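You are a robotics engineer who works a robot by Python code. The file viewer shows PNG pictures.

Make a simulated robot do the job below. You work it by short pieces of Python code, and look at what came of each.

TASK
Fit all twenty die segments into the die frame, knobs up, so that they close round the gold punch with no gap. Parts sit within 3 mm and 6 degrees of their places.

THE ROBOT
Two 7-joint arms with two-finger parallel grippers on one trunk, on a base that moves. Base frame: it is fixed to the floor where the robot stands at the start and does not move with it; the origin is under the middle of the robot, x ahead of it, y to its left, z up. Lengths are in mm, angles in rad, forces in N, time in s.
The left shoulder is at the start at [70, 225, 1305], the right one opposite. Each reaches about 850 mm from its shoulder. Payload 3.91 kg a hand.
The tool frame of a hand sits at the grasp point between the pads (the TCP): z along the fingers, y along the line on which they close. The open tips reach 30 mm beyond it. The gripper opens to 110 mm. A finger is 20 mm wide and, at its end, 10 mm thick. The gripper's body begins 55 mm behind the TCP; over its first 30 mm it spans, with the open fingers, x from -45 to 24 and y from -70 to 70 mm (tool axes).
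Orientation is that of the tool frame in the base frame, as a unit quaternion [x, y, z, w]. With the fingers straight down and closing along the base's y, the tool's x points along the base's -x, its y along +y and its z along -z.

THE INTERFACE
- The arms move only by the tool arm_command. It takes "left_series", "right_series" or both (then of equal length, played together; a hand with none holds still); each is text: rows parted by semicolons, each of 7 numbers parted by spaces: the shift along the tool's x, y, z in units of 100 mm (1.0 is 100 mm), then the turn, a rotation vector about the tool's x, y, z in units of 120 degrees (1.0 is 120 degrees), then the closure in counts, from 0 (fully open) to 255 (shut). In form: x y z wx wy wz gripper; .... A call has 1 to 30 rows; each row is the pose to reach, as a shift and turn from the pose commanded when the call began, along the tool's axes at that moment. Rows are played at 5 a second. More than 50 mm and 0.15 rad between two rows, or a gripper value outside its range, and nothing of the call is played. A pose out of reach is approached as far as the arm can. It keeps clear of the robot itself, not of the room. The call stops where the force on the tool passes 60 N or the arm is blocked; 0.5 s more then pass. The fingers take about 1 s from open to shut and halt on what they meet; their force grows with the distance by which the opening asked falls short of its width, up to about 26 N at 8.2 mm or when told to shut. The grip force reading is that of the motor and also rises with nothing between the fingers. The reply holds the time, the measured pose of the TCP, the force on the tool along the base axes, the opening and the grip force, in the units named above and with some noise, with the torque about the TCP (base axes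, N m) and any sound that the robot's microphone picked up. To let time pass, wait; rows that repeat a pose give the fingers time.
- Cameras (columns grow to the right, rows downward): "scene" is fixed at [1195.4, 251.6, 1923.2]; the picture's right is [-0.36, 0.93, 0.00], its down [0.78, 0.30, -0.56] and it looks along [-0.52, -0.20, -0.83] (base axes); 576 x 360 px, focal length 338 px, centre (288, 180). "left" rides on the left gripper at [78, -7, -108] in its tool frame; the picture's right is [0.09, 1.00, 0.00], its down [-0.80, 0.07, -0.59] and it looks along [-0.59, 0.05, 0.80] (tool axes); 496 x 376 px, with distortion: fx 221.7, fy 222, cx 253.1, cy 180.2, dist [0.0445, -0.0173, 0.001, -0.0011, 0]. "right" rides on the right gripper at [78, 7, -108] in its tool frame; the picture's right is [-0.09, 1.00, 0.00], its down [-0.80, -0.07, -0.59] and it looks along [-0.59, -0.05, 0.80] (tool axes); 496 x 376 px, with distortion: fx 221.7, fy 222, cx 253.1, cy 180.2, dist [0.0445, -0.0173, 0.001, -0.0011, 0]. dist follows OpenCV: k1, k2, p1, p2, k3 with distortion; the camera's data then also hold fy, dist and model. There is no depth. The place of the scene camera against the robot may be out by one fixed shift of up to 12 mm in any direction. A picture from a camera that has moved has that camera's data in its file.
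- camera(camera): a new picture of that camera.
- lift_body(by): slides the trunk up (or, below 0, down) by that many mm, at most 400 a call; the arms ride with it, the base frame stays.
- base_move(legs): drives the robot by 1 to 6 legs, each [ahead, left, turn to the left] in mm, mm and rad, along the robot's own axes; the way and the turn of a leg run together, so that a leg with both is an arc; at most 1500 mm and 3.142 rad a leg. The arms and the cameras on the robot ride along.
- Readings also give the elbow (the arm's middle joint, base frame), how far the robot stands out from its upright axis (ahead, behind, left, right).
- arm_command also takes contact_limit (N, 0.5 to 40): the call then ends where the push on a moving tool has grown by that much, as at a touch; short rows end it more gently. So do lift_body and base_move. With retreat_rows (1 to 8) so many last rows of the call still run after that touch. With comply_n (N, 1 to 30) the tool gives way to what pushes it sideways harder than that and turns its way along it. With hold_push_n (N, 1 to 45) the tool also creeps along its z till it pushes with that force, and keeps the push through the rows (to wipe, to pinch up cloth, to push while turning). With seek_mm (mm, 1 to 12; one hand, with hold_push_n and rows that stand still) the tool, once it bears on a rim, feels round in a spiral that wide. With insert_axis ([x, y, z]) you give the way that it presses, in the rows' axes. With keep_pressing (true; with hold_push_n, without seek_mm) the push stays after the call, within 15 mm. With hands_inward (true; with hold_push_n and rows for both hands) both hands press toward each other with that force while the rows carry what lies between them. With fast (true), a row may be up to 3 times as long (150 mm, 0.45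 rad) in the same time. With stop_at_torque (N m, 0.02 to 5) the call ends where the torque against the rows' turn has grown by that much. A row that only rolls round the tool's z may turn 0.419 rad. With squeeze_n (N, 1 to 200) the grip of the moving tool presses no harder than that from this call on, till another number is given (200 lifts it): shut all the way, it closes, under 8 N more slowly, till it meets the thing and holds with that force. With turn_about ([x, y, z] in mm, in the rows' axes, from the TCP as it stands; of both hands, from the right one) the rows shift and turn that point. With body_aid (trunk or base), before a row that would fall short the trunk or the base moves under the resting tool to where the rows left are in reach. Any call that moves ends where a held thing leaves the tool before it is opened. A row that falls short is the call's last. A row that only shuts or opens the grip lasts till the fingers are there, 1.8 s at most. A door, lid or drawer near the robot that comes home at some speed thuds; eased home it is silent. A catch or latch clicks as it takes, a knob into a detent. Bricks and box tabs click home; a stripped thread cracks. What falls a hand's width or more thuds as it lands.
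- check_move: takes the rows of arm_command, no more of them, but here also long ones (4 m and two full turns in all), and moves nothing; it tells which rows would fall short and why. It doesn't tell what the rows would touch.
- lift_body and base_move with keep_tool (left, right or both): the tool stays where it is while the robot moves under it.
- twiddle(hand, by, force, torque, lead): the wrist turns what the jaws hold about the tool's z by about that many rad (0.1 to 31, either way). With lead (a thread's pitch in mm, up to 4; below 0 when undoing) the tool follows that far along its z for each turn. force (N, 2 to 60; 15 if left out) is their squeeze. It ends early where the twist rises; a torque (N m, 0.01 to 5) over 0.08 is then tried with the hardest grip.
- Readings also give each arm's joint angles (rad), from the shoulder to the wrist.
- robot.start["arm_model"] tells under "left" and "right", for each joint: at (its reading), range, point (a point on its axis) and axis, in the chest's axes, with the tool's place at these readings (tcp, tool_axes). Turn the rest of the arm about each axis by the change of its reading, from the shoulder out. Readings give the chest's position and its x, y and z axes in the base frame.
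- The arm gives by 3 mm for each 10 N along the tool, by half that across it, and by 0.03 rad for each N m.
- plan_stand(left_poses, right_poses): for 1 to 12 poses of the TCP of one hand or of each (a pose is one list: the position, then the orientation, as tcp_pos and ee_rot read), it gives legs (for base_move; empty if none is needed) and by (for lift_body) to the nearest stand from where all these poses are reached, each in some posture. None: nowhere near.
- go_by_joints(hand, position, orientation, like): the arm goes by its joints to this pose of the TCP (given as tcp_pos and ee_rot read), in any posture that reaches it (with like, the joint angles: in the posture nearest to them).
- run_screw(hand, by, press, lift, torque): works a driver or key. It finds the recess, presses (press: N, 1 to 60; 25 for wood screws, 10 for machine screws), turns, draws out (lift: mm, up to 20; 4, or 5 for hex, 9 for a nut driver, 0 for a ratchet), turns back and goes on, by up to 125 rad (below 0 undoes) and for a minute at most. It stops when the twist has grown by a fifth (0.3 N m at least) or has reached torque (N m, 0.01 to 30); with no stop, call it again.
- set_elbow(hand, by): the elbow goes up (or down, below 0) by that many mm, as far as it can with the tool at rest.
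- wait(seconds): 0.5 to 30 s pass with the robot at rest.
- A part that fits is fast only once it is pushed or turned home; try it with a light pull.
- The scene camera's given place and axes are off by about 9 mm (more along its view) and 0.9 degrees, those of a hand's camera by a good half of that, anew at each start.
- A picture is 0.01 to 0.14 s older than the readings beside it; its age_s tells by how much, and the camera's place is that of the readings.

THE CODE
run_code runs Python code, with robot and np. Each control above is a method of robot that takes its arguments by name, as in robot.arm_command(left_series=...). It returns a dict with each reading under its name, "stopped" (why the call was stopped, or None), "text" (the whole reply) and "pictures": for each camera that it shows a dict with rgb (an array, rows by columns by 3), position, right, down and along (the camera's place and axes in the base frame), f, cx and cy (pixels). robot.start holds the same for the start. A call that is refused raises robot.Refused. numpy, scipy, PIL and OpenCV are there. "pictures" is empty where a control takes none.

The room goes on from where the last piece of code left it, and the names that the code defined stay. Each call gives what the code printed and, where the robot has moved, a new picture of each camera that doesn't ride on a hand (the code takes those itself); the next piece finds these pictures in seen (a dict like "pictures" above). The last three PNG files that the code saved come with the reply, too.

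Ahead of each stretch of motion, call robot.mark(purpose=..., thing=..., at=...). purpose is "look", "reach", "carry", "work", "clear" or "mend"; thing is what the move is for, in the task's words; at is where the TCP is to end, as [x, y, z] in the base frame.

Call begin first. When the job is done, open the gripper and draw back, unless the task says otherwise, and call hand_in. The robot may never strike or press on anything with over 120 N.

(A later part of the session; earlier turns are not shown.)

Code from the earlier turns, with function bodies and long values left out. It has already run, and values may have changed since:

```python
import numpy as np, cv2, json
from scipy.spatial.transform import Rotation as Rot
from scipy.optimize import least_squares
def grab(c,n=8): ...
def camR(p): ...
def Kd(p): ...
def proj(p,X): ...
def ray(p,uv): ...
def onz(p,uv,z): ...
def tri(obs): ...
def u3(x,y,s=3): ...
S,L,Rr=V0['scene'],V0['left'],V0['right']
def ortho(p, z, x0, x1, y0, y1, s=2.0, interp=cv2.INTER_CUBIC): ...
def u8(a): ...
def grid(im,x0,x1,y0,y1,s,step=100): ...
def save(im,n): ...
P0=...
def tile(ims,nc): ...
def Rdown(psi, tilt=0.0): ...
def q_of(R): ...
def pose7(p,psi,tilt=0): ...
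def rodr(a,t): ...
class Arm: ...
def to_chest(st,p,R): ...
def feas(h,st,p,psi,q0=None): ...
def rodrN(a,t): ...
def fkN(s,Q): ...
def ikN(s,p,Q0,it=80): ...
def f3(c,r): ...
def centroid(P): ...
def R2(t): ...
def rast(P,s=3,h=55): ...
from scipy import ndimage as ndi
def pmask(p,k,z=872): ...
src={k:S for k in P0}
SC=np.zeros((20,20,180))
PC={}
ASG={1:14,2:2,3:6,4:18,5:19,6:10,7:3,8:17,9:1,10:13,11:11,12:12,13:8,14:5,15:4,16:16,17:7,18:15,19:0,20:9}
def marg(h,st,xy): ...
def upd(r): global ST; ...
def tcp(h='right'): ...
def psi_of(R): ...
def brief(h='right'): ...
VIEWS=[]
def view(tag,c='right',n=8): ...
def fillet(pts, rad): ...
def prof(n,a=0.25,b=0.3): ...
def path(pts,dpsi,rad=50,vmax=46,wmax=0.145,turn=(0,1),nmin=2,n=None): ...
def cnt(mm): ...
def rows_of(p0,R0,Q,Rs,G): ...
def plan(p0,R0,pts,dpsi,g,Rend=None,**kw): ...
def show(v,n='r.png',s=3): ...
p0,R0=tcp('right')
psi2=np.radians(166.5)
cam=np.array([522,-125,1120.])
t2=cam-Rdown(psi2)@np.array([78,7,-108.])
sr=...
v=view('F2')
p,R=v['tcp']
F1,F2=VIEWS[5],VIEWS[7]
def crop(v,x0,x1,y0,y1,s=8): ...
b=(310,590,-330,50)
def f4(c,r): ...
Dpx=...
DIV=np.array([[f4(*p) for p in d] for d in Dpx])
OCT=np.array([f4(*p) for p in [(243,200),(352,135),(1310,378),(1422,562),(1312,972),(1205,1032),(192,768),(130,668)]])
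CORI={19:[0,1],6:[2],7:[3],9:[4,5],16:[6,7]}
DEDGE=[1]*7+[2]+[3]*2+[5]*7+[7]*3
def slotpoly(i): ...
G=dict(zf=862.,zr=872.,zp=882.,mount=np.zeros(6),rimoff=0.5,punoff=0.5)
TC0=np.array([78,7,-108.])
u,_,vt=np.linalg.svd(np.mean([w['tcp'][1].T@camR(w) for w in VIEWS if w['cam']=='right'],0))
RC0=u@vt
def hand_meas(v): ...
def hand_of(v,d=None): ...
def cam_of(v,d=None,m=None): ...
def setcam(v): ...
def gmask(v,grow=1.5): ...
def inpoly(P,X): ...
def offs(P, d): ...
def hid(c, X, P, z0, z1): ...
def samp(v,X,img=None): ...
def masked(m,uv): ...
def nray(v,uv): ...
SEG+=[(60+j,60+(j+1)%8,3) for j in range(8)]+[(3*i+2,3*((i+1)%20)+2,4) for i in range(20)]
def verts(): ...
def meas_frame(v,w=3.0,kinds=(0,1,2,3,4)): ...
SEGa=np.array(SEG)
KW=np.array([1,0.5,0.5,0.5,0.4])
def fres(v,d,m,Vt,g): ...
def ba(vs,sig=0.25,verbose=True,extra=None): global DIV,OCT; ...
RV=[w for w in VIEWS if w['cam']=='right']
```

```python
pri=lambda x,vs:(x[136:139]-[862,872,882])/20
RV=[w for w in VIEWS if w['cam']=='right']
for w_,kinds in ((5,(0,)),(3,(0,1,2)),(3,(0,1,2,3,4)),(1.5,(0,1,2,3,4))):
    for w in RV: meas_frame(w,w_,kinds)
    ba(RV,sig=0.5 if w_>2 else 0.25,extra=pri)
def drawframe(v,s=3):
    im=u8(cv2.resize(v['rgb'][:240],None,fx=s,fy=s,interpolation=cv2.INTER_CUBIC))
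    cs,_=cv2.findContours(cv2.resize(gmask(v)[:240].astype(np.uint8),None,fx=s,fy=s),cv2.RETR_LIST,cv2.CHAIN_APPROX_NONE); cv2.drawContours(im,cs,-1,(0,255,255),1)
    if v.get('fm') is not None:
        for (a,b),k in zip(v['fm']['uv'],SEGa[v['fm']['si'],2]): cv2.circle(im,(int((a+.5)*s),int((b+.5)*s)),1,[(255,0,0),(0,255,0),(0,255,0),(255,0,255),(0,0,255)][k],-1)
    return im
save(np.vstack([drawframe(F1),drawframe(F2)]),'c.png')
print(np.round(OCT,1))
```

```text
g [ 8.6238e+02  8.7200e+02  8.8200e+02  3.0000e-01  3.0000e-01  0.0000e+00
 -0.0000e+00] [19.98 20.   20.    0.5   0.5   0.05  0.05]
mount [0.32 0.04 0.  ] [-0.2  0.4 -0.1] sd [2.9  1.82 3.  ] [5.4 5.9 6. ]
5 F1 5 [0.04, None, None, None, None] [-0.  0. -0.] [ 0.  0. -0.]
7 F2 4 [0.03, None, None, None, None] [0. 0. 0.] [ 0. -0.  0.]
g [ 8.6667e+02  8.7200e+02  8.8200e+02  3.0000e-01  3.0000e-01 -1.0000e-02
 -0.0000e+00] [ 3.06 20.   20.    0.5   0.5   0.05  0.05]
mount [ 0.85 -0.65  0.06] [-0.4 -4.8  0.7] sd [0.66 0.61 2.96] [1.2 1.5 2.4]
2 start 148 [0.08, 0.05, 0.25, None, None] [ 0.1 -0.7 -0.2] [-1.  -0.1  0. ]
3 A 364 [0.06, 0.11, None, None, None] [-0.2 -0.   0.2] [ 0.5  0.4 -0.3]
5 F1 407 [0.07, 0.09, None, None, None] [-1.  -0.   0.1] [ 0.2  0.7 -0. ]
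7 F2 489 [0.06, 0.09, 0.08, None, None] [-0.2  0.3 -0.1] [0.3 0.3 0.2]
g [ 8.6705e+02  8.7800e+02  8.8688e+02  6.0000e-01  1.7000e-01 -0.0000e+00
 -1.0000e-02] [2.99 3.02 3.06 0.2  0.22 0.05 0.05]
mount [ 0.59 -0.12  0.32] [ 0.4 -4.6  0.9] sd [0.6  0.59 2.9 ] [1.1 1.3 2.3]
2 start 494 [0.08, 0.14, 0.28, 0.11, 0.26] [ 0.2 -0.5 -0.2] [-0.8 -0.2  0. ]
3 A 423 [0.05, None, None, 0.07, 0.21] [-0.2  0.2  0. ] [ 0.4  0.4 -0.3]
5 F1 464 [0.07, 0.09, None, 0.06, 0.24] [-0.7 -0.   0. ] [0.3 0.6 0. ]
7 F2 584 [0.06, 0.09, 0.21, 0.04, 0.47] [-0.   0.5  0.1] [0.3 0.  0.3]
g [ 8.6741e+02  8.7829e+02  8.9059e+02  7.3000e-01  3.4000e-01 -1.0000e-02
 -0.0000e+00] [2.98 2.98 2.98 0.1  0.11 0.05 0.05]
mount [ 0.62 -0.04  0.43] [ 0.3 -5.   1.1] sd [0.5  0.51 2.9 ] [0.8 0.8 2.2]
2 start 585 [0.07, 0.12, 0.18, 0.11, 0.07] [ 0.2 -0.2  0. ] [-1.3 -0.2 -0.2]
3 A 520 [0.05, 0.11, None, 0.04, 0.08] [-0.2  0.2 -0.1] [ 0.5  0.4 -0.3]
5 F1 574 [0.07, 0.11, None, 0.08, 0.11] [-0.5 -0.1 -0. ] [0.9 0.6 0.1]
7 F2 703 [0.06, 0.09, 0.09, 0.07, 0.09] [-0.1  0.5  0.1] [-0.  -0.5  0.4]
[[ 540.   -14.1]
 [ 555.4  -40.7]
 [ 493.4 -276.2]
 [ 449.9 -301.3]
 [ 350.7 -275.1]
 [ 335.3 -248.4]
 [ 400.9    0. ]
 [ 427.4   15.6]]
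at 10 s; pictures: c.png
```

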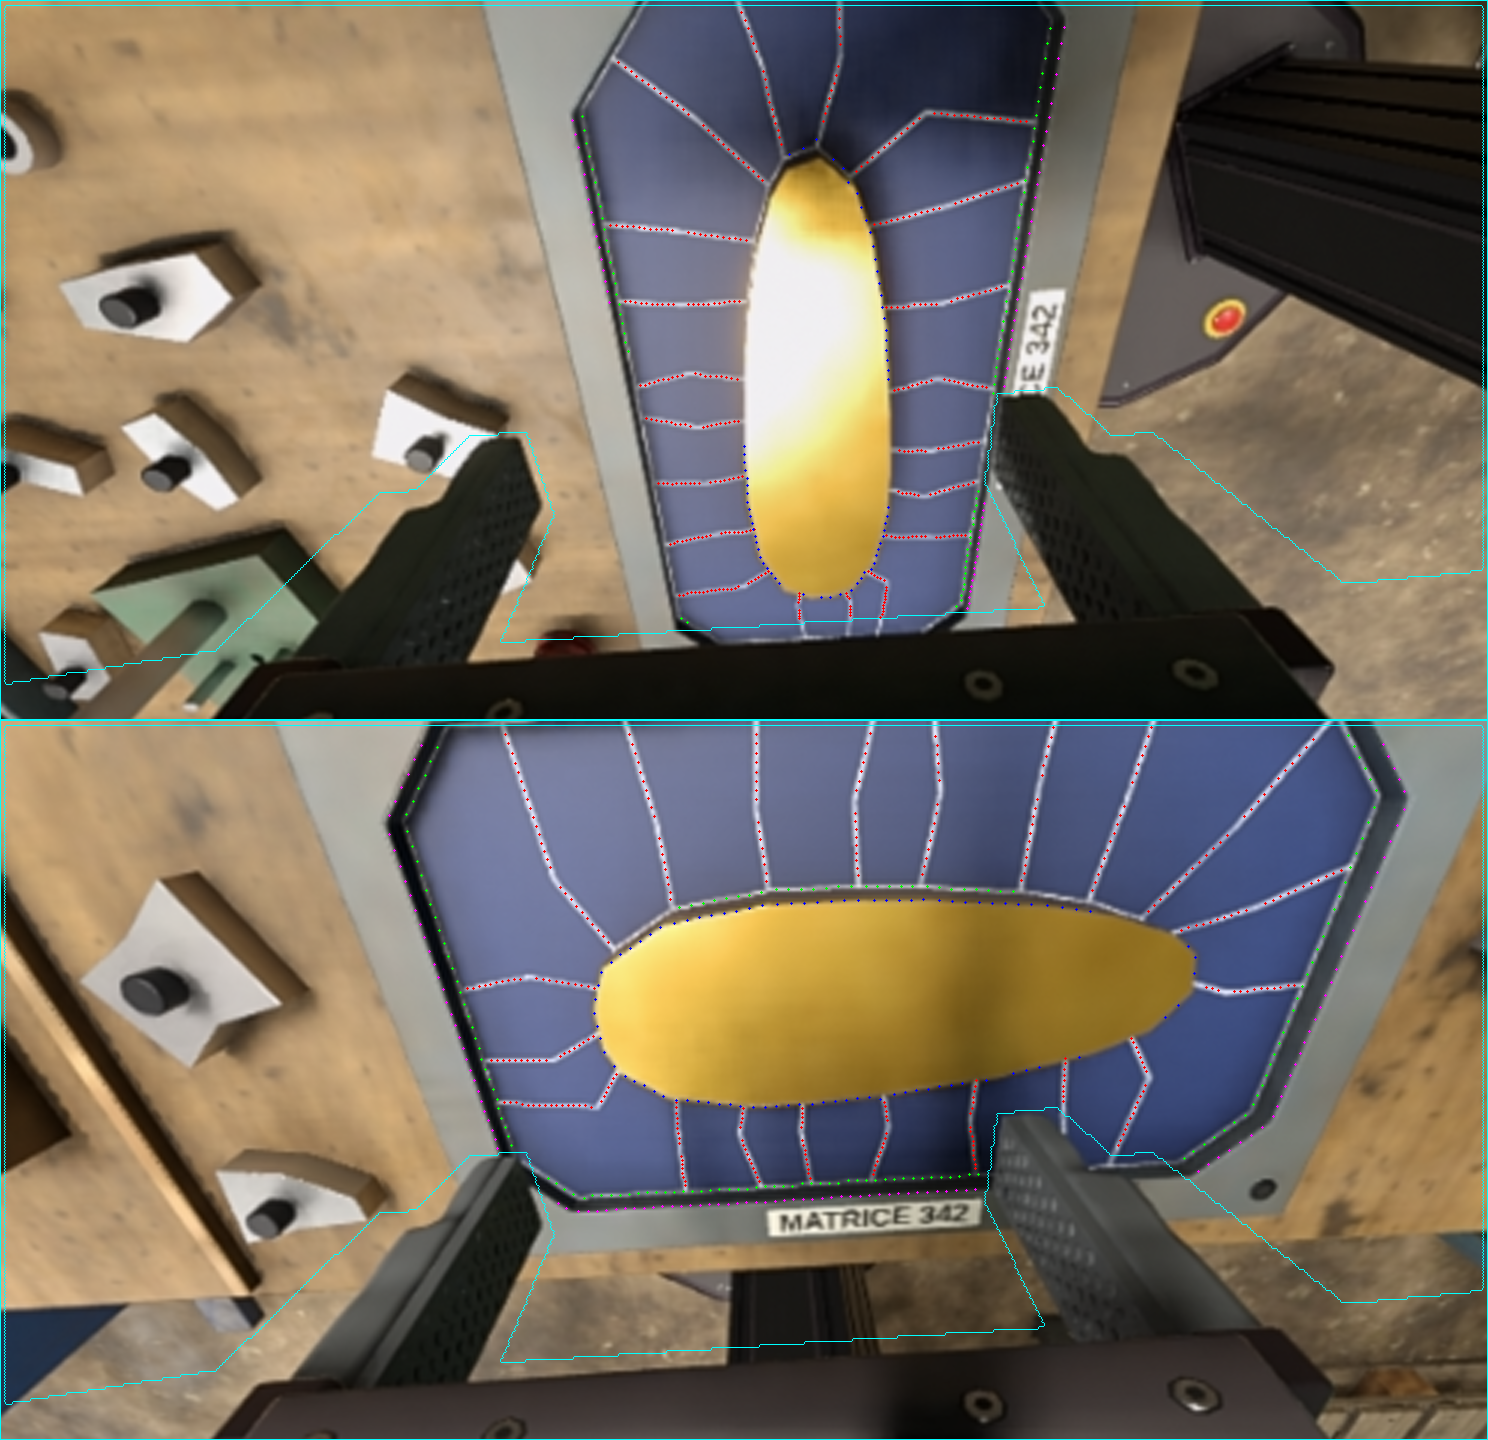

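```python
def chk_frame(vs,sig=0.25,verbose=True):
    for w in vs: meas_frame(w,1.5)
    ba(vs,sig=sig,extra=pri,verbose=verbose)
chk_frame(RV)
def shape(i,delta=0.):
    P=slotpoly(i); c=centroid(P)[0]; return offs(P,-delta)-c
def scen(i): return centroid(slotpoly(i))[0]
def circ(r,n=16): a=np.arange(n)*2*np.pi/n; return r*np.c_[np.cos(a),np.sin(a)]
KN={}  # knob offset in slot axes from centroid
KR,KH=6.0,15.
def meas_poly(v,Pw,z,knob,w,occ=(),step=2.0,T3=None,gm=None):
    # Pw: n x 2 polygon (world, or local if T3=(R,t) is given); returns edge index, ppm, uv
    gm=gmask(v) if gm is None else gm
    Rw,tw=(np.eye(3),np.zeros(3)) if T3 is None else T3
    vv=dict(v); vv['position']=Rw.T@(v['position']-tw); vv['right'],vv['down'],vv['along']=(Rw.T@camR(v)).T; c=vv['position']
    x,y=Pw.T; sg=np.sign((x*np.roll(y,-1)-np.roll(x,-1)*y).sum()); A=[]
    for j in range(len(Pw)):
        pa,pb=Pw[j],Pw[(j+1)%len(Pw)]; Ln=np.linalg.norm(pb-pa); e=(pb-pa)/Ln; n=sg*np.array([e[1],-e[0]])
        if Ln<4.5: continue
        for t in np.linspace(2,Ln-2,max(2,int(Ln/step))): A.append((j,*(pa+e*t),*n))
    A=np.array(A); X=np.c_[A[:,1:3],np.full(len(A),z)]; N=np.c_[A[:,3:5],np.zeros(len(A))]; E=np.c_[N[:,1],-N[:,0],N[:,2]]
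    uv0=proj(vv,X); dn=proj(vv,X+N)-uv0; de=proj(vv,X+E)-uv0; de/=np.linalg.norm(de,axis=1,keepdims=True)+1e-9
    ppm=np.maximum(np.abs(dn[:,0]*de[:,1]-dn[:,1]*de[:,0]),1e-3)
    W=np.maximum(w*ppm,1.0); T=np.linspace(-1,1,41)[None]*(W[:,None]+1.5)
    XX=X[:,None]+N[:,None]*(T/ppm[:,None])[...,None]
    I,uv=samp(vv,XX); I=(I+samp(vv,XX+E[:,None]*0.7)[0]+samp(vv,XX-E[:,None]*0.7)[0])/3
    bad=masked(gm,uv).any(1)|(ppm<0.2)
    Xe=X[:,None]+N[:,None]*(np.array([-2,0,2.])[None]/ppm[:,None])[...,None]
    if knob is not None: bad|=hid(c,Xe,circ(KR+1)+knob,z+.1,z+KH+1).any(1)
    for P,z0,z1 in occ: bad|=hid(c,Xe,P,z0,z1).any(1)
    res=[]
    for j in np.nonzero(~bad)[0]:
        t=T[j]; dt=t[1]-t[0]; inn=np.abs(t)<=W[j]
        g=ndi.gaussian_filter1d(I[j],0.5/dt,order=1,axis=0,mode='nearest')/dt
        s=np.linalg.norm(g,axis=1)*(g@np.array([1,1,1.5])<0 if v.get('darkout',True) else 1)
        pk=[k for k in range(1,40) if inn[k] and s[k]>=s[k-1] and s[k]>s[k+1] and s[k]>10]
        if not pk: continue
        mx=max(s[k] for k in pk); k=[k for k in pk if s[k]>0.5*mx][0]
        o=t[k]+dt*0.5*(s[k-1]-s[k+1])/(s[k-1]-2*s[k]+s[k+1])
        res.append((A[j,0],ppm[j],s[k],*(X[j]+N[j]*o/ppm[j])))
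    if not res: return None
    res=np.array(res); uv=proj(vv,res[:,3:6])
    return dict(j=res[:,0].astype(int),ppm=res[:,1],s=res[:,2],uv=uv,r=ray(v,uv),c=np.array(v['position']),tot=int((~bad).sum()))
def pres(m,Pw,z,T3=None):
    c,r=m['c'],m['r']
    if T3 is not None: c=T3[0].T@(c-T3[1]); r=r@T3[0]
    X=c[:2]+r[:,:2]*((z-c[2])/r[:,2])[:,None]; x,y=Pw.T; sg=np.sign((x*np.roll(y,-1)-np.roll(x,-1)*y).sum())
    e=np.roll(Pw,-1,0)-Pw; e/=np.linalg.norm(e,axis=1,keepdims=True); n=sg*np.c_[e[:,1],-e[:,0]]
    return ((X-Pw[m['j']])*n[m['j']]).sum(1)*m['ppm']
def rob(r): return np.sign(r)*np.sqrt(np.log1p(r*r))
def fit_piece(i,vs,x0,z,delta,freez=0.05,freed=0.05,ws=(5,3,1.5,1.2),occ=()):
    x=np.r_[x0[:3],z,delta]; P0_=shape(i); gms=[gmask(v) for v in vs]
    pw=lambda x:offs(P0_,-x[4])@R2(x[2]).T+x[:2]
    for w in ws:
        ms=[meas_poly(v,pw(x),x[3],x[:2]+R2(x[2])@KN.get(i,np.zeros(2)),w,occ=occ,gm=g) for v,g in zip(vs,gms)]
        mm=[m for m in ms if m is not None]
        if not mm: return None
        sig=max(0.3,w*0.25)
        f=lambda y:np.r_[np.concatenate([rob(pres(m,pw(y),y[3])/sig) for m in mm]),(y[3]-z)/freez,(y[4]-delta)/freed,(y[:3]-x0[:3])/[10,10,0.3]]
        s=least_squares(f,x,x_scale=[1,1,.03,1,1]); x=s.x
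    r=np.concatenate([pres(m,pw(x),x[3]) for m in mm]); tot=sum(m['tot'] for m in mm)
    return dict(x=x,ms=ms,med=np.median(np.abs(r)),inl=(np.abs(r)<0.4).sum()/tot,n=len(r),P=pw(x),i=i,sd=np.sqrt(np.diag(np.linalg.inv(s.jac.T@s.jac))))
def draw_piece(v,F,h=45,s=5,lab=''):
    x=F['x']; im=u8(ortho(v,x[3],x[0]-h,x[0]+h,x[1]-h,x[1]+h,s=s))
    px=lambda P:np.round(np.c_[(x[1]+h-P[:,1])*s-.5,(x[0]+h-P[:,0])*s-.5]*16).astype(np.int32)
    cv2.polylines(im,[px(F['P'])],True,(255,0,0),1,cv2.LINE_AA,4)
    kn=x[:2]+R2(x[2])@KN.get(F['i'],np.zeros(2)); c=v['position']
    cv2.polylines(im,[px(circ(KR,32)+kn)],True,(0,255,0),1,cv2.LINE_AA,4)
    t=(c[2]-x[3])/(c[2]-x[3]-KH); cv2.polylines(im,[px(c[:2]+(circ(KR,32)+kn-c[:2])*t)],True,(0,255,255),1,cv2.LINE_AA,4)
    cv2.putText(im,lab,(5,20),0,0.6,(0,255,255),2); return im
VA=VIEWS[3]; Vs=VIEWS[2]
for w in RV: setcam(w)
TURN={1:-52,2:-178,3:-158,4:-16,5:8,6:-176,7:64,8:-70,9:32,10:164,11:-36,12:-110,13:-172,14:-82,15:84,16:150,17:172,18:-36,19:-76,20:-92}
def init_xy(v,k,z):
    x,y=P0[k]; im=ortho(v,z,x-45,x+45,y-45,y+45,s=2)
    sat=(im[...,0]-im[...,2])/(im[...,0]+1); b=im.mean(2); m=((sat<0.17)&(b>110))
    m=ndi.binary_opening(ndi.binary_fill_holes(ndi.binary_closing(m,iterations=8)),iterations=3)
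    lab,n=ndi.label(m); 
    if n==0: return np.array([x,y],float)
    l=np.bincount(lab.ravel())[1:].argmax()+1; r,c=np.nonzero(lab==l); return np.array([x+45-r.mean()/2,y+45-c.mean()/2])
def best_fit(k,vs,z,delta,slots=None,angs=None,xy=None,**kw):
    xy=init_xy(vs[0],k,z) if xy is None else xy; out=[]
    for i in (slots or [ASG[k]]):
        for a in (angs if angs is not None else -np.radians(TURN[k])+np.radians([-10,0,10,170,180,190])):
            F=fit_piece(i,vs,np.r_[xy,a],z,delta,**kw)
            if F: out.append(F)
    out.sort(key=lambda F:-F['inl']); return out
ims=[]
for k,vs in ((6,[F1,VA]),(9,[VA,F1]),(12,[F2,VA]),(2,[VA,Vs]),(3,[VA,Vs]),(7,[F1,VA])):
    o=best_fit(k,vs,877,0.5,freez=5,freed=1); F=o[0]
    print(k,np.round(F['x'],2),np.round(F['sd'],2),'turn',round(-np.degrees(F['x'][2]),1),[(round(f['inl'],2),round(-np.degrees(f['x'][2]))) for f in o],round(F['med'],2))
    ims+=[draw_piece(w,F,lab=str(k)) for w in vs]
save(tile(ims,4),'m.png')
save(np.vstack([np.hstack([crop(w,140,200,130,190,10),crop(w,315,375,120,180,10)]) for w in (Vs,F2)]),'c.png')
```

```text
g [ 8.6765e+02  8.7851e+02  8.9119e+02  7.4000e-01  3.1000e-01 -1.0000e-02
 -0.0000e+00] [2.98 2.98 2.98 0.1  0.11 0.05 0.05]
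mount [0.58 0.12 0.46] [ 0.4 -4.9  1.8] sd [0.5  0.51 2.9 ] [0.8 0.8 2.2]
2 start 614 [0.07, 0.12, 0.16, 0.11, 0.09] [ 0.3 -0.1 -0. ] [-1.3 -0.3 -0.2]
3 A 531 [0.06, 0.12, None, 0.05, 0.07] [-0.2  0.2 -0.2] [ 0.4  0.4 -0.4]
5 F1 574 [0.08, 0.1, None, 0.08, 0.07] [-0.4 -0.2  0. ] [0.9 0.5 0. ]
7 F2 702 [0.05, 0.09, 0.09, 0.07, 0.09] [-0.   0.4  0.1] [-0.2 -0.6  0.5]
6 [ 6.8452e+02 -2.7194e+02  3.0800e+00  8.7424e+02  2.6000e-01] [0.57 0.06 0.   0.62 0.06] turn -176.2 [(np.float64(0.88), -176), (np.float64(0.88), -176), (np.float64(0.88), -176), (np.float64(0.49), -337), (np.float64(0.48), -375), (np.float64(0.19), -357)] 0.14
9 [ 6.1651e+02 -1.8231e+02 -5.6000e-01  8.7489e+02  2.0000e-02] [0.35 0.21 0.   0.57 0.08] turn 32.3 [(np.float64(1.0), 32), (np.float64(1.0), 32), (np.float64(1.0), 32), (np.float64(0.72), -142), (np.float64(0.7), -142), (np.float64(0.69), -141)] 0.1
12 [5.2415e+02 8.3910e+01 2.0200e+00 8.7557e+02 2.3000e-01] [0.05 0.46 0.   0.54 0.05] turn -116.0 [(np.float64(0.91), -116), (np.float64(0.91), -116), (np.float64(0.91), -116), (np.float64(0.54), -295), (np.float64(0.54), -295), (np.float64(0.53), -295)] 0.19
2 [ 5.3105e+02 -4.0804e+02  3.1400e+00  8.7611e+02  1.5000e-01] [0.18 0.09 0.01 0.4  0.06] turn -180.1 [(np.float64(0.95), -180), (np.float64(0.95), -180), (np.float64(0.95), -180), (np.float64(0.56), -359), (np.float64(0.56), -359), (np.float64(0.55), -359)] 0.13
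3 [ 6.2796e+02 -4.0365e+02  2.6000e+00  8.7561e+02  1.0000e-01] [0.23 0.1  0.   0.35 0.07] turn -148.9 [(np.float64(0.98), -149), (np.float64(0.98), -149), (np.float64(0.98), -149), (np.float64(0.38), -358), (np.float64(0.27), -354), (np.float64(0.12), -337)] 0.07
7 [ 731.97 -209.47    1.93  874.06    0.  ] [0.53 0.15 0.01 0.5  0.07] turn -110.4 [(np.float64(0.95), -110), (np.float64(0.95), -110), (np.float64(0.95), -110), (np.float64(0.69), 77), (np.float64(0.56), 63), (np.float64(0.53), 65)] 0.1
Traceback (most recent call last):
  File "code18", line 94, in <module>
    save(tile(ims,4),'m.png')
         ~~~~^^^^^^^
  File "code4", line 7, in tile
    for i,im in enumerate(ims): out[i//nc*h:(i//nc+1)*h,i%nc*w:(i%nc+1)*w]=u8(im)
                                ~~~^^^^^^^^^^^^^^^^^^^^^^^^^^^^^^^^^^^^^^^
ValueError: could not broadcast input array from shape (450,449,3) into shape (450,450,3)
at 10 s; pictures: none, as the robot has not moved
```

```python
def tile(ims,nc):
    h=max(i.shape[0] for i in ims);w=max(i.shape[1] for i in ims); nr=(len(ims)+nc-1)//nc
    out=np.zeros((nr*h,nc*w,3),np.uint8)
    for i,im in enumerate(ims): out[i//nc*h:i//nc*h+im.shape[0],i%nc*w:i%nc*w+im.shape[1]]=u8(im)
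    return out
save(tile(ims,4),'m.png')
save(np.vstack([np.hstack([crop(w,130,200,130,200,12),crop(w,315,385,120,190,12)]) for w in (Vs,F2)]),'c.png')
```

```text
at 10 s; pictures: m.png, c.png
```

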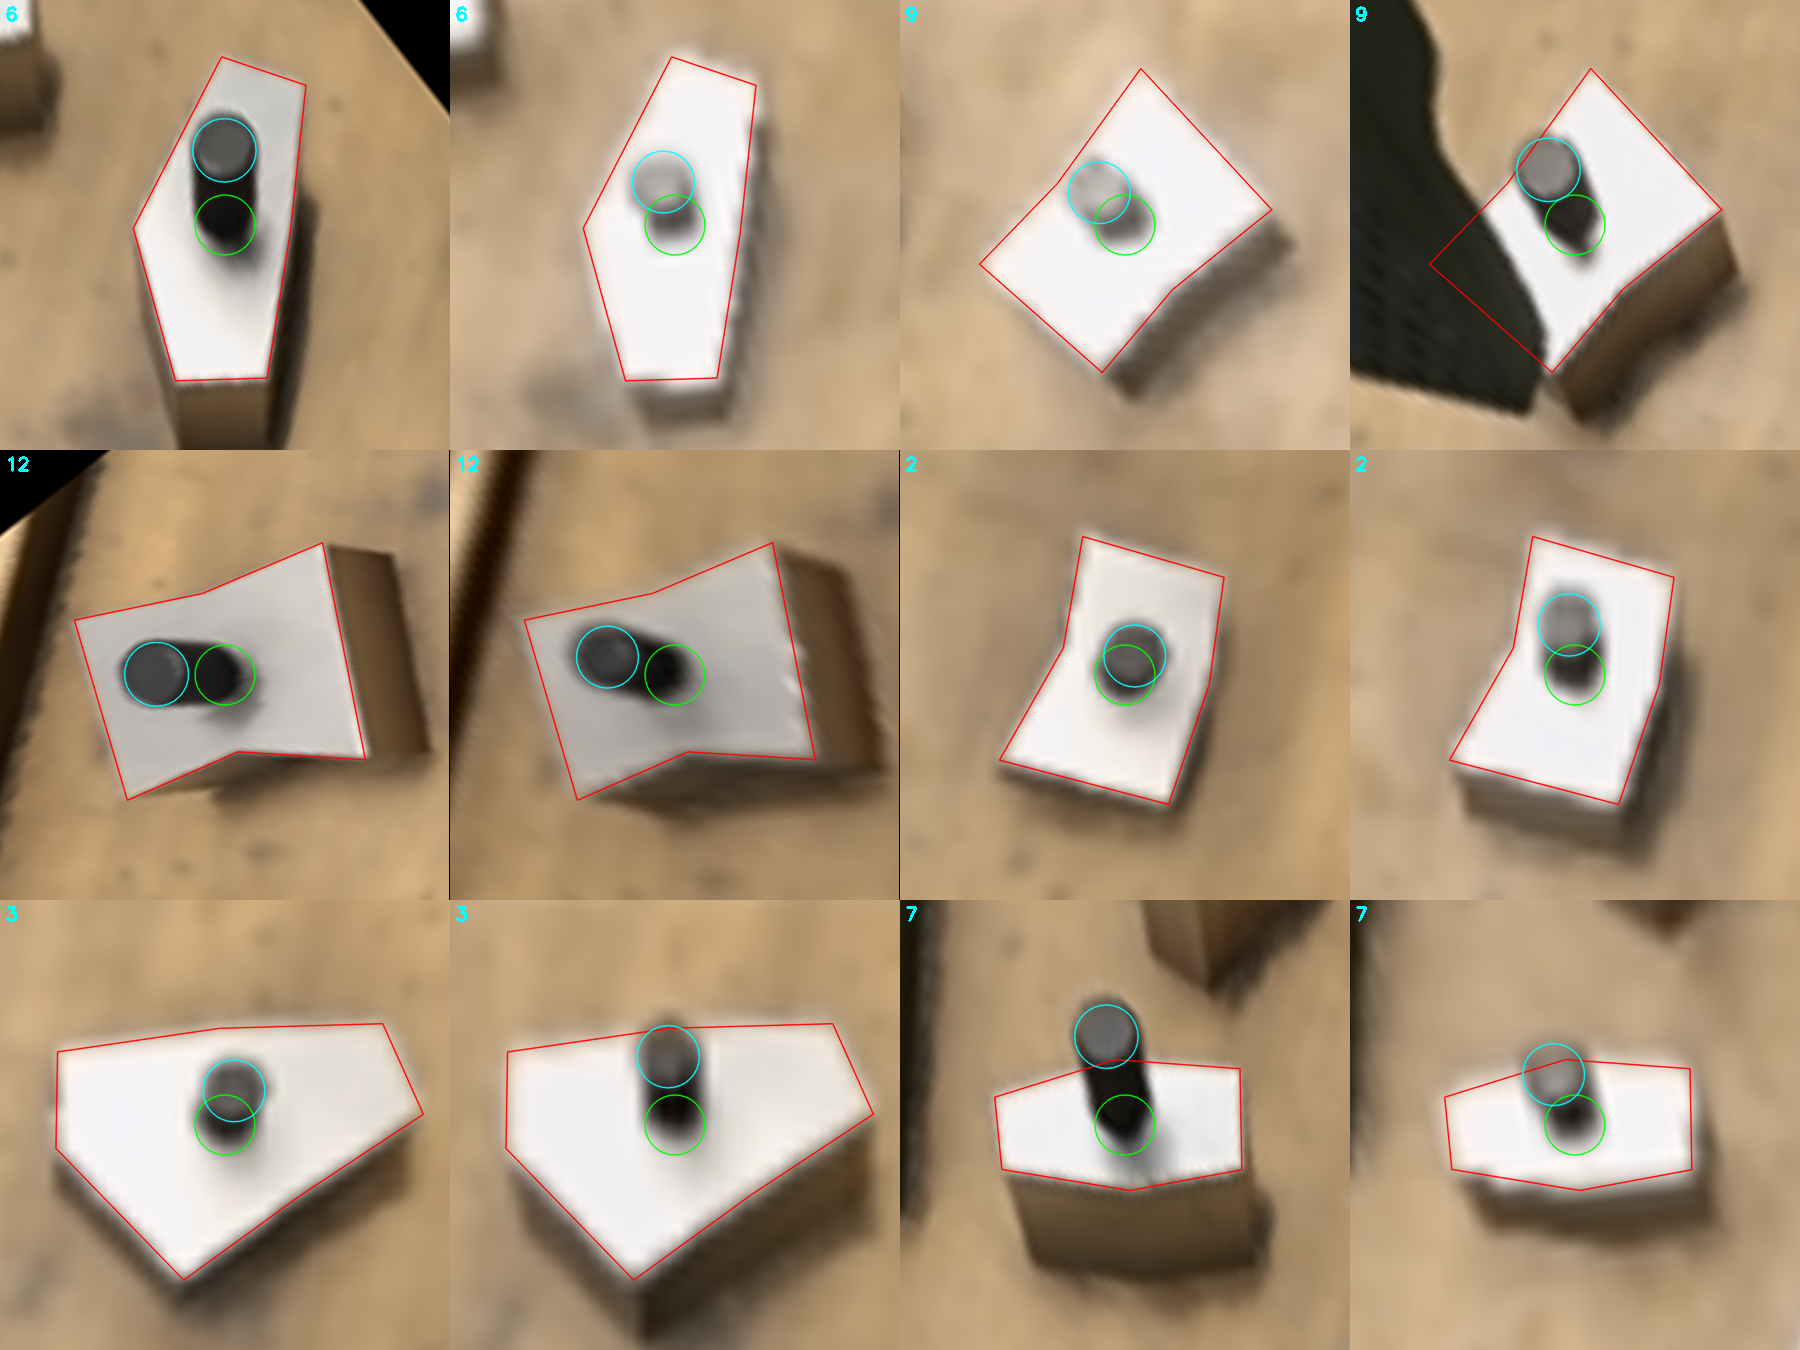

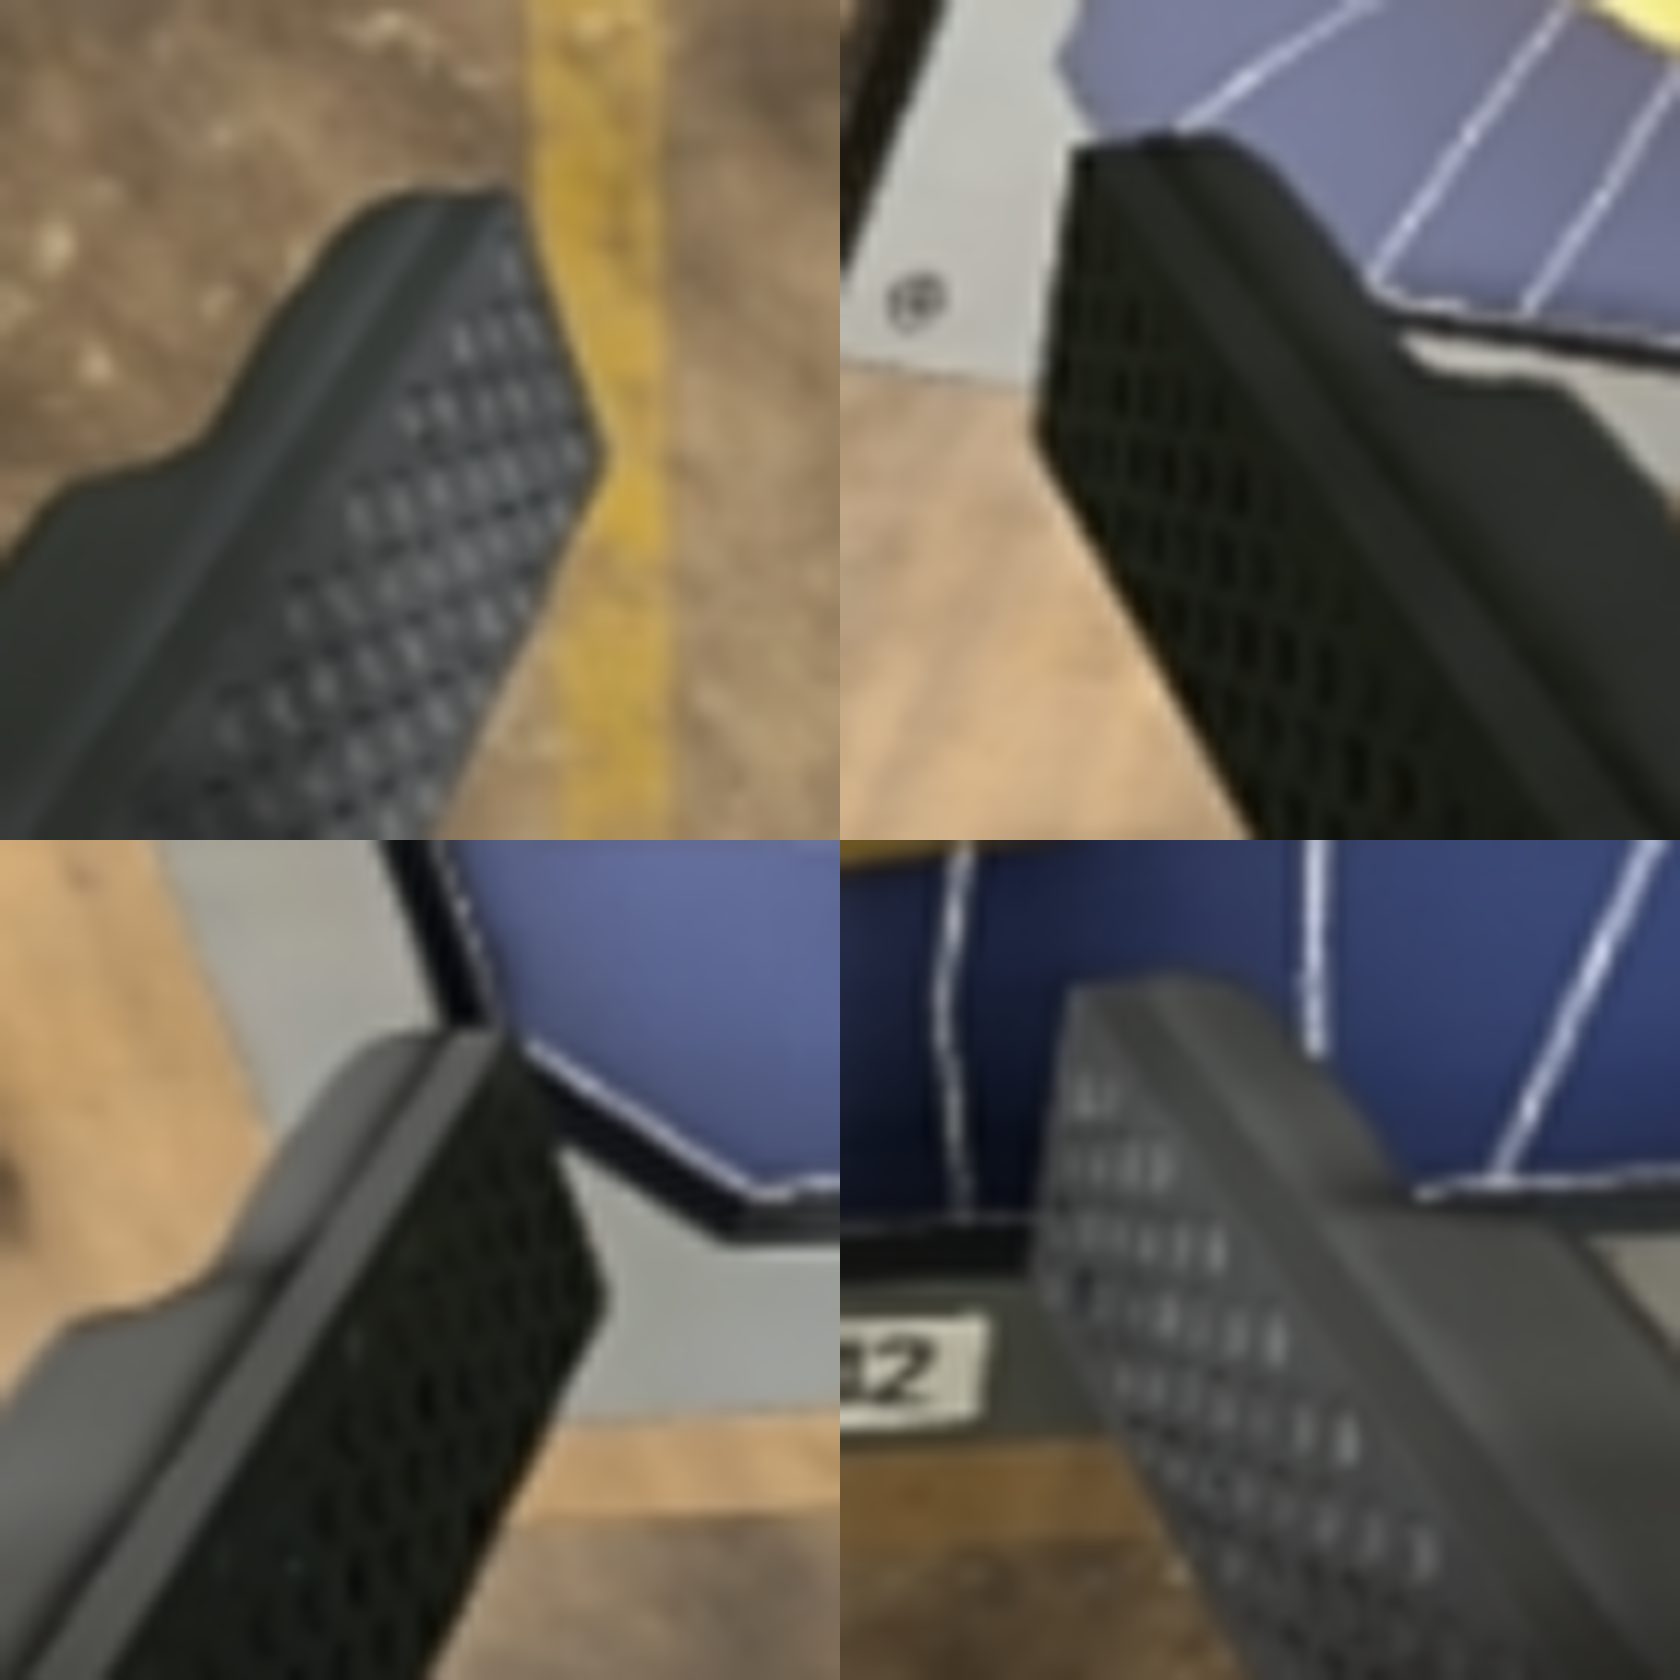

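```python
tipuv=np.array([[172.4,145.3],[180.0,167.8],[333.8,131.8],[330.75,155.75]])
def toolcam(m):
    c=dict(F2); c['position']=TC0+m[:3]; c['right'],c['down'],c['along']=(Rot.from_rotvec(m[3:]).as_matrix()@RC0).T; return c
def tipres(m,w=10.): return (proj(toolcam(m),np.array([[w,-55.05,30],[-w,-55.05,30],[w,55.05,30],[-w,55.05,30]]))-tipuv).ravel()
print(np.round(tipres(G['mount']),2))
s=least_squares(lambda x:np.r_[tipres(x[:6],x[6])/0.3,(x[3:5]-G['mount'][3:5])/0.0008,(x[5]-G['mount'][5])/0.002],np.r_[G['mount'],10],x_scale=[1,1,1,.001,.001,.001,1])
print(np.round(s.x,4),np.round(s.fun,2))
# bottom edges of segments: thickness
def meas_bottom(v,F,z):
    P=F['P']; x,y=P.T; sg=np.sign((x*np.roll(y,-1)-np.roll(x,-1)*y).sum()); out=[]
    for j in range(len(P)):
        a,b=P[j],P[(j+1)%len(P)]; e=(b-a)/np.linalg.norm(b-a); n=sg*np.array([e[1],-e[0]])
        f=(v['position'][:2]-a)@n/(v['position'][2]-z)
        if f>0.4:
            zz=np.linspace(z+4,z-24,57); X=np.array([[np.r_[a+(b-a)*t,q] for q in zz] for t in np.linspace(.25,.75,9)])
            out.append((j,round(f,2),zz,samp(v,X)[0].mean(0)))
    return out
import matplotlib; matplotlib.use('Agg')
```

```text
[ 0.04  1.42  0.76  2.77  0.2   1.73 -0.38  3.49]
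[-1.0604e+00  1.8350e-01 -9.0500e-02  3.0000e-04 -4.8000e-03  3.1000e-03
  9.2474e+00] [-0.32  0.02  0.29 -0.71  0.51  0.16 -0.49  0.49 -0.14  0.02  0.63]
Traceback (most recent call last):
  File "code20", line 19, in <module>
    import matplotlib; matplotlib.use('Agg')
    ^^^^^^^^^^^^^^^^^
ModuleNotFoundError: No module named 'matplotlib'
at 10 s; pictures: none, as the robot has not moved
```

```python
PF={}
for k,vs in ((6,[F1,VA]),(9,[VA,F1]),(12,[F2,VA]),(7,[F1,VA]),(13,[F2,VA]),(1,[Vs]),(2,[VA,Vs]),(3,[VA,Vs])):
    o=best_fit(k,vs,875.3,0.3,freez=0.3,freed=0.3); F=o[0]; PF[k]=F
    print(k,np.round(F['x'],2),'turn',round(-np.degrees(F['x'][2]),1),[(round(float(f['inl']),2),round(-np.degrees(f['x'][2]))) for f in o])
for k,v in ((6,F1),(7,F1),(9,F1),(12,F2),(13,F2)):
    for j,f,zz,I in meas_bottom(v,PF[k],875):
        y=I.mean(1); g=np.gradient(y); top=zz[np.argmin(g[:20])]; print(k,j,f,'top',top,'bottom',zz[24+np.argmax(np.abs(g[24:]))],np.round(y[28:52:2]).astype(int))
LA=VIEWS[4]
print('T handle',tri([(S,u3(985,592)),(LA,u3(555,259,2))]),tri([(S,u3(1053,628)),(LA,u3(623,299,2))]))
print('sign corner',tri([(S,u3(905,887)),(LA,u3(514,460,2))]),tri([(S,u3(980,835)),(LA,u3(541,349,2))]))
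print('pillars',tri([(S,u3(812,686)),(LA,u3(392,348,2))]),tri([(S,u3(665,626)),(LA,u3(222,299,2)),(F1,u3(10,828))]))
```

```text
6 [ 6.8366e+02 -2.7196e+02  3.0800e+00  8.7518e+02  3.2000e-01] turn -176.2 [(0.85, -176), (0.85, -176), (0.85, -176), (0.52, -375), (0.41, -337), (0.22, -357)]
9 [ 6.1630e+02 -1.8243e+02 -5.6000e-01  8.7523e+02  6.0000e-02] turn 32.4 [(1.0, 32), (1.0, 32), (1.0, 32), (0.68, -141), (0.68, -141), (0.67, -141)]
12 [5.2417e+02 8.4100e+01 2.0200e+00 8.7534e+02 2.2000e-01] turn -116.0 [(0.91, -116), (0.91, -116), (0.91, -116), (0.53, -295), (0.53, -295), (0.47, -295)]
7 [ 7.3084e+02 -2.0973e+02  1.9300e+00  8.7510e+02  9.0000e-02] turn -110.4 [(0.95, -110), (0.95, -110), (0.95, -110), (0.65, 77), (0.52, 66), (0.51, 64)]
13 [4.4020e+02 1.1489e+02 2.9800e+00 8.7503e+02 4.0000e-02] turn -170.9 [(0.97, -171), (0.97, -171), (0.97, -171), (0.27, -341), (0.26, -363), (0.23, -356)]
1 [ 3.7924e+02 -3.7407e+02  4.1300e+00  8.7535e+02  1.6000e-01] turn -236.4 [(1.0, -236), (1.0, -236), (1.0, -236), (0.42, -56), (0.41, -58), (0.39, -40)]
2 [ 5.3125e+02 -4.0804e+02  3.1400e+00  8.7552e+02  1.4000e-01] turn -180.1 [(0.92, -180), (0.92, -180), (0.92, -180), (0.59, -359), (0.58, -359), (0.58, -359)]
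3 [ 6.2807e+02 -4.0366e+02  2.6000e+00  8.7542e+02  1.0000e-01] turn -148.9 [(0.98, -149), (0.98, -149), (0.98, -149), (0.4, -359), (0.21, -353), (0.1, -336)]
6 5 0.83 top 875.0 bottom 855.0 [63 61 59 56 53 51 48 46 45 51 62 72]
7 0 1.09 top 875.0 bottom 855.5 [64 62 59 55 52 49 46 44 46 56 68 76]
7 1 1.01 top 875.0 bottom 856.0 [66 64 62 59 56 54 51 50 55 69 84 93]
9 3 0.69 top 875.5 bottom 851.0 [67 64 62 59 55 52 50 48 47 47 48 49]
9 4 0.65 top 875.5 bottom 851.5 [53 51 49 47 46 44 42 40 39 39 40 43]
12 2 0.74 top 875.0 bottom 855.5 [ 67  64  61  58  55  52  48  45  51  69  92 106]
13 3 0.61 top 875.0 bottom 856.0 [ 98  95  93  92  90  87  85  87  96 110 122 128]
13 4 0.84 top 875.0 bottom 856.0 [ 85  83  82  80  78  76  73  73  80  94 110 120]
13 5 0.8 top 874.5 bottom 855.0 [66 63 61 60 58 56 54 51 50 57 72 85]
T handle (array([ 643.96718884,  171.4635609 , 1013.75208678]), [array([-0.6,  0. ]), array([1., 0.])]) (array([ 662.53764265,  249.09157889, 1017.85866371]), [array([-0.6,  0.1]), array([0.9, 0. ])])
sign corner (array([947.47990412, 209.38753715, 994.73167207]), [array([5.1, 0.3]), array([-5. , -0.1])]) (array([840.07860897, 239.4648058 , 863.99089019]), [array([-1.5, -0.1]), array([1.6, 0.1])])
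pillars (array([800.72832489,  39.47082054, 998.41928355]), [array([-1.1, -0.4]), array([1.6, 0.1])]) (array([ 789.76463964, -130.59097697,  998.47491731]), [array([-1.1, -1.2]), array([3.4, 0.7]), array([-0.9, -0.8])])
at 10 s; pictures: none, as the robot has not moved
```

```python
pri=lambda x,vs:np.r_[(x[136:139]-[868,879,891])/20,(x[145]+0.1)/0.3]
chk_frame(RV)
for w in RV:
    p,R=hand_of(w); R2_=w['R_raw']@RC0.T; pc=w['pos_raw']-R2_@TC0
    print(w['tag'],'cam-derived err',np.round(pc-p,2),np.round(Rot.from_matrix(R2_@R.T).as_rotvec()*1000,1),'tcp err',np.round(w['tcp'][0]-p,2),np.round(Rot.from_matrix(w['tcp'][1]@R.T).as_rotvec()*1000,1))
ZT=G['zf']+7.75; print(ZT)
_gmask=gmask
def gmask(v,grow=1.5):
    if v['cam']=='right': return _gmask(v,grow)
    m=np.zeros(v['rgb'].shape[:2],bool)
    if v['cam']=='left':
        m=ndi.binary_dilation(ndi.binary_opening(v['rgb'].max(2)<85,iterations=4),iterations=2); m[218:]=True
    return m
def masked(m,uv):
    H,W=m.shape; u=np.round(uv[...,0]).astype(int);w=np.round(uv[...,1]).astype(int); out=(u<0)|(u>W-1)|(w<0)|(w>H-1)
    return out|m[np.clip(w,0,H-1),np.clip(u,0,W-1)]
use={4:VA,5:VA,8:VA,10:LA,11:LA,14:S,15:S,16:S,17:S,18:S,19:S,20:S}
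ims=[]
for k,v in use.items():
    cands=[ASG[k]] if k in (4,5,8,16,17,20) else [0,4,5,11,13,15]
    xy=init_xy(v,k,ZT) if v is not S else np.array(P0[k],float)+PC[k]*(src[k] is S)
    angs=-np.radians(TURN[k])+np.radians([0,180]) 
    out=[]
    for i in cands:
        a=angs if i==ASG[k] else np.radians(2*SC[k-1,i].argmax()+np.array([0,180]))
        out+=best_fit(k,[v],ZT,0.1,slots=[i],angs=a,xy=xy,ws=(7,4,3,3))
    out.sort(key=lambda F:-F['inl']); F=out[0]; PF[k]=F
    print(k,np.round(F['x'][:2],1),[(f['i'],round(float(f['inl']),2),round(float(f['med']),2),round((-np.degrees(f['x'][2])+180)%360-180)) for f in out[:4]])
    ims.append(draw_piece(v,F,h=50,s=4,lab=f"{k}>{F['i']}"))
save(tile(ims,4),'m.png')
```

```text
g [ 8.6838e+02  8.7923e+02  8.9197e+02  7.4000e-01  3.0000e-01 -0.0000e+00
 -0.0000e+00] [0.79 0.78 0.78 0.1  0.11 0.05 0.05]
mount [ 0.63  0.2  -0.1 ] [ 0.5 -4.9  2.4] sd [0.5  0.51 0.3 ] [0.8 0.8 2.2]
2 start 621 [0.07, 0.12, 0.18, 0.11, 0.1] [ 0.3 -0.1 -0. ] [-1.3 -0.3 -0.2]
3 A 533 [0.06, 0.12, None, 0.05, 0.08] [-0.2  0.1 -0.2] [ 0.3  0.4 -0.4]
5 F1 580 [0.08, 0.1, 0.09, 0.08, 0.07] [-0.3 -0.2  0. ] [1.  0.5 0. ]
7 F2 705 [0.05, 0.1, 0.09, 0.06, 0.08] [-0.   0.4  0.2] [-0.3 -0.6  0.5]
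start cam-derived err [-0.35  0.77 -0.9 ] [1.1 0.  0.5] tcp err [-0.23 -0.67  0.94] [ 1.8  1.  -0.8]
A cam-derived err [ 0.46  0.11 -0.45] [-0.5  0.   0.4] tcp err [-0.05 -0.36  0.82] [ 0.3 -1.4  0.4]
F1 cam-derived err [ 0.08 -0.26 -0.46] [-1.3 -0.5 -0.1] tcp err [0.55 0.61 0.4 ] [ 0.1 -0.5  0.3]
F2 cam-derived err [0.17 0.58 0.25] [ 0.   1.1 -0.7] tcp err [-0.14 -1.35 -0.61] [ 1.1 -1.2  0.2]
876.1251550382051
4 [ 757. -429.] [(18, 0.98, 0.06, -20), (18, 0.4, 0.27, 162)]
5 [ 782.7 -323.3] [(19, 1.0, 0.08, 8), (19, 0.26, 0.33, -171)]
8 [ 808.3 -232.5] [(17, 0.98, 0.12, -70), (17, 0.23, 0.48, 114)]
10 [ 639.4 -109.4] [(13, 1.0, 0.12, 168), (13, 0.66, 0.28, -11), (11, 0.51, 0.24, 171), (0, 0.5, 0.2, -173)]
11 [649.6  56.5] [(0, 0.62, 0.24, -6), (4, 0.52, 0.15, 160), (15, 0.48, 0.21, -21), (13, 0.46, 0.2, 170)]
14 [ 907.7 -106.3] [(5, 0.97, 0.13, -82), (15, 0.58, 0.21, 104), (15, 0.52, 0.17, -80), (5, 0.49, 0.38, 100)]
15 [783.8 183.3] [(4, 0.99, 0.07, 84), (4, 0.77, 0.18, -95), (15, 0.69, 0.14, -95), (15, 0.57, 0.26, 89)]
16 [888.7 147.8] [(16, 0.98, 0.11, 151), (16, 0.1, 0.34, -37)]
17 [781.5 305.9] [(7, 0.98, 0.08, 174), (7, 0.12, 0.45, -9)]
18 [618.1 608.3] [(15, 0.91, 0.18, -37), (13, 0.57, 0.27, 145), (4, 0.56, 0.25, -42), (4, 0.55, 0.31, 142)]
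19 [724.2 572.1] [(0, 0.9, 0.2, -75), (11, 0.67, 0.22, 103), (0, 0.54, 0.22, 103), (13, 0.48, 0.17, 99)]
20 [820.2 607.5] [(9, 0.84, 0.25, -91), (9, 0.08, 0.43, 84)]
at 10 s; pictures: m.png
```

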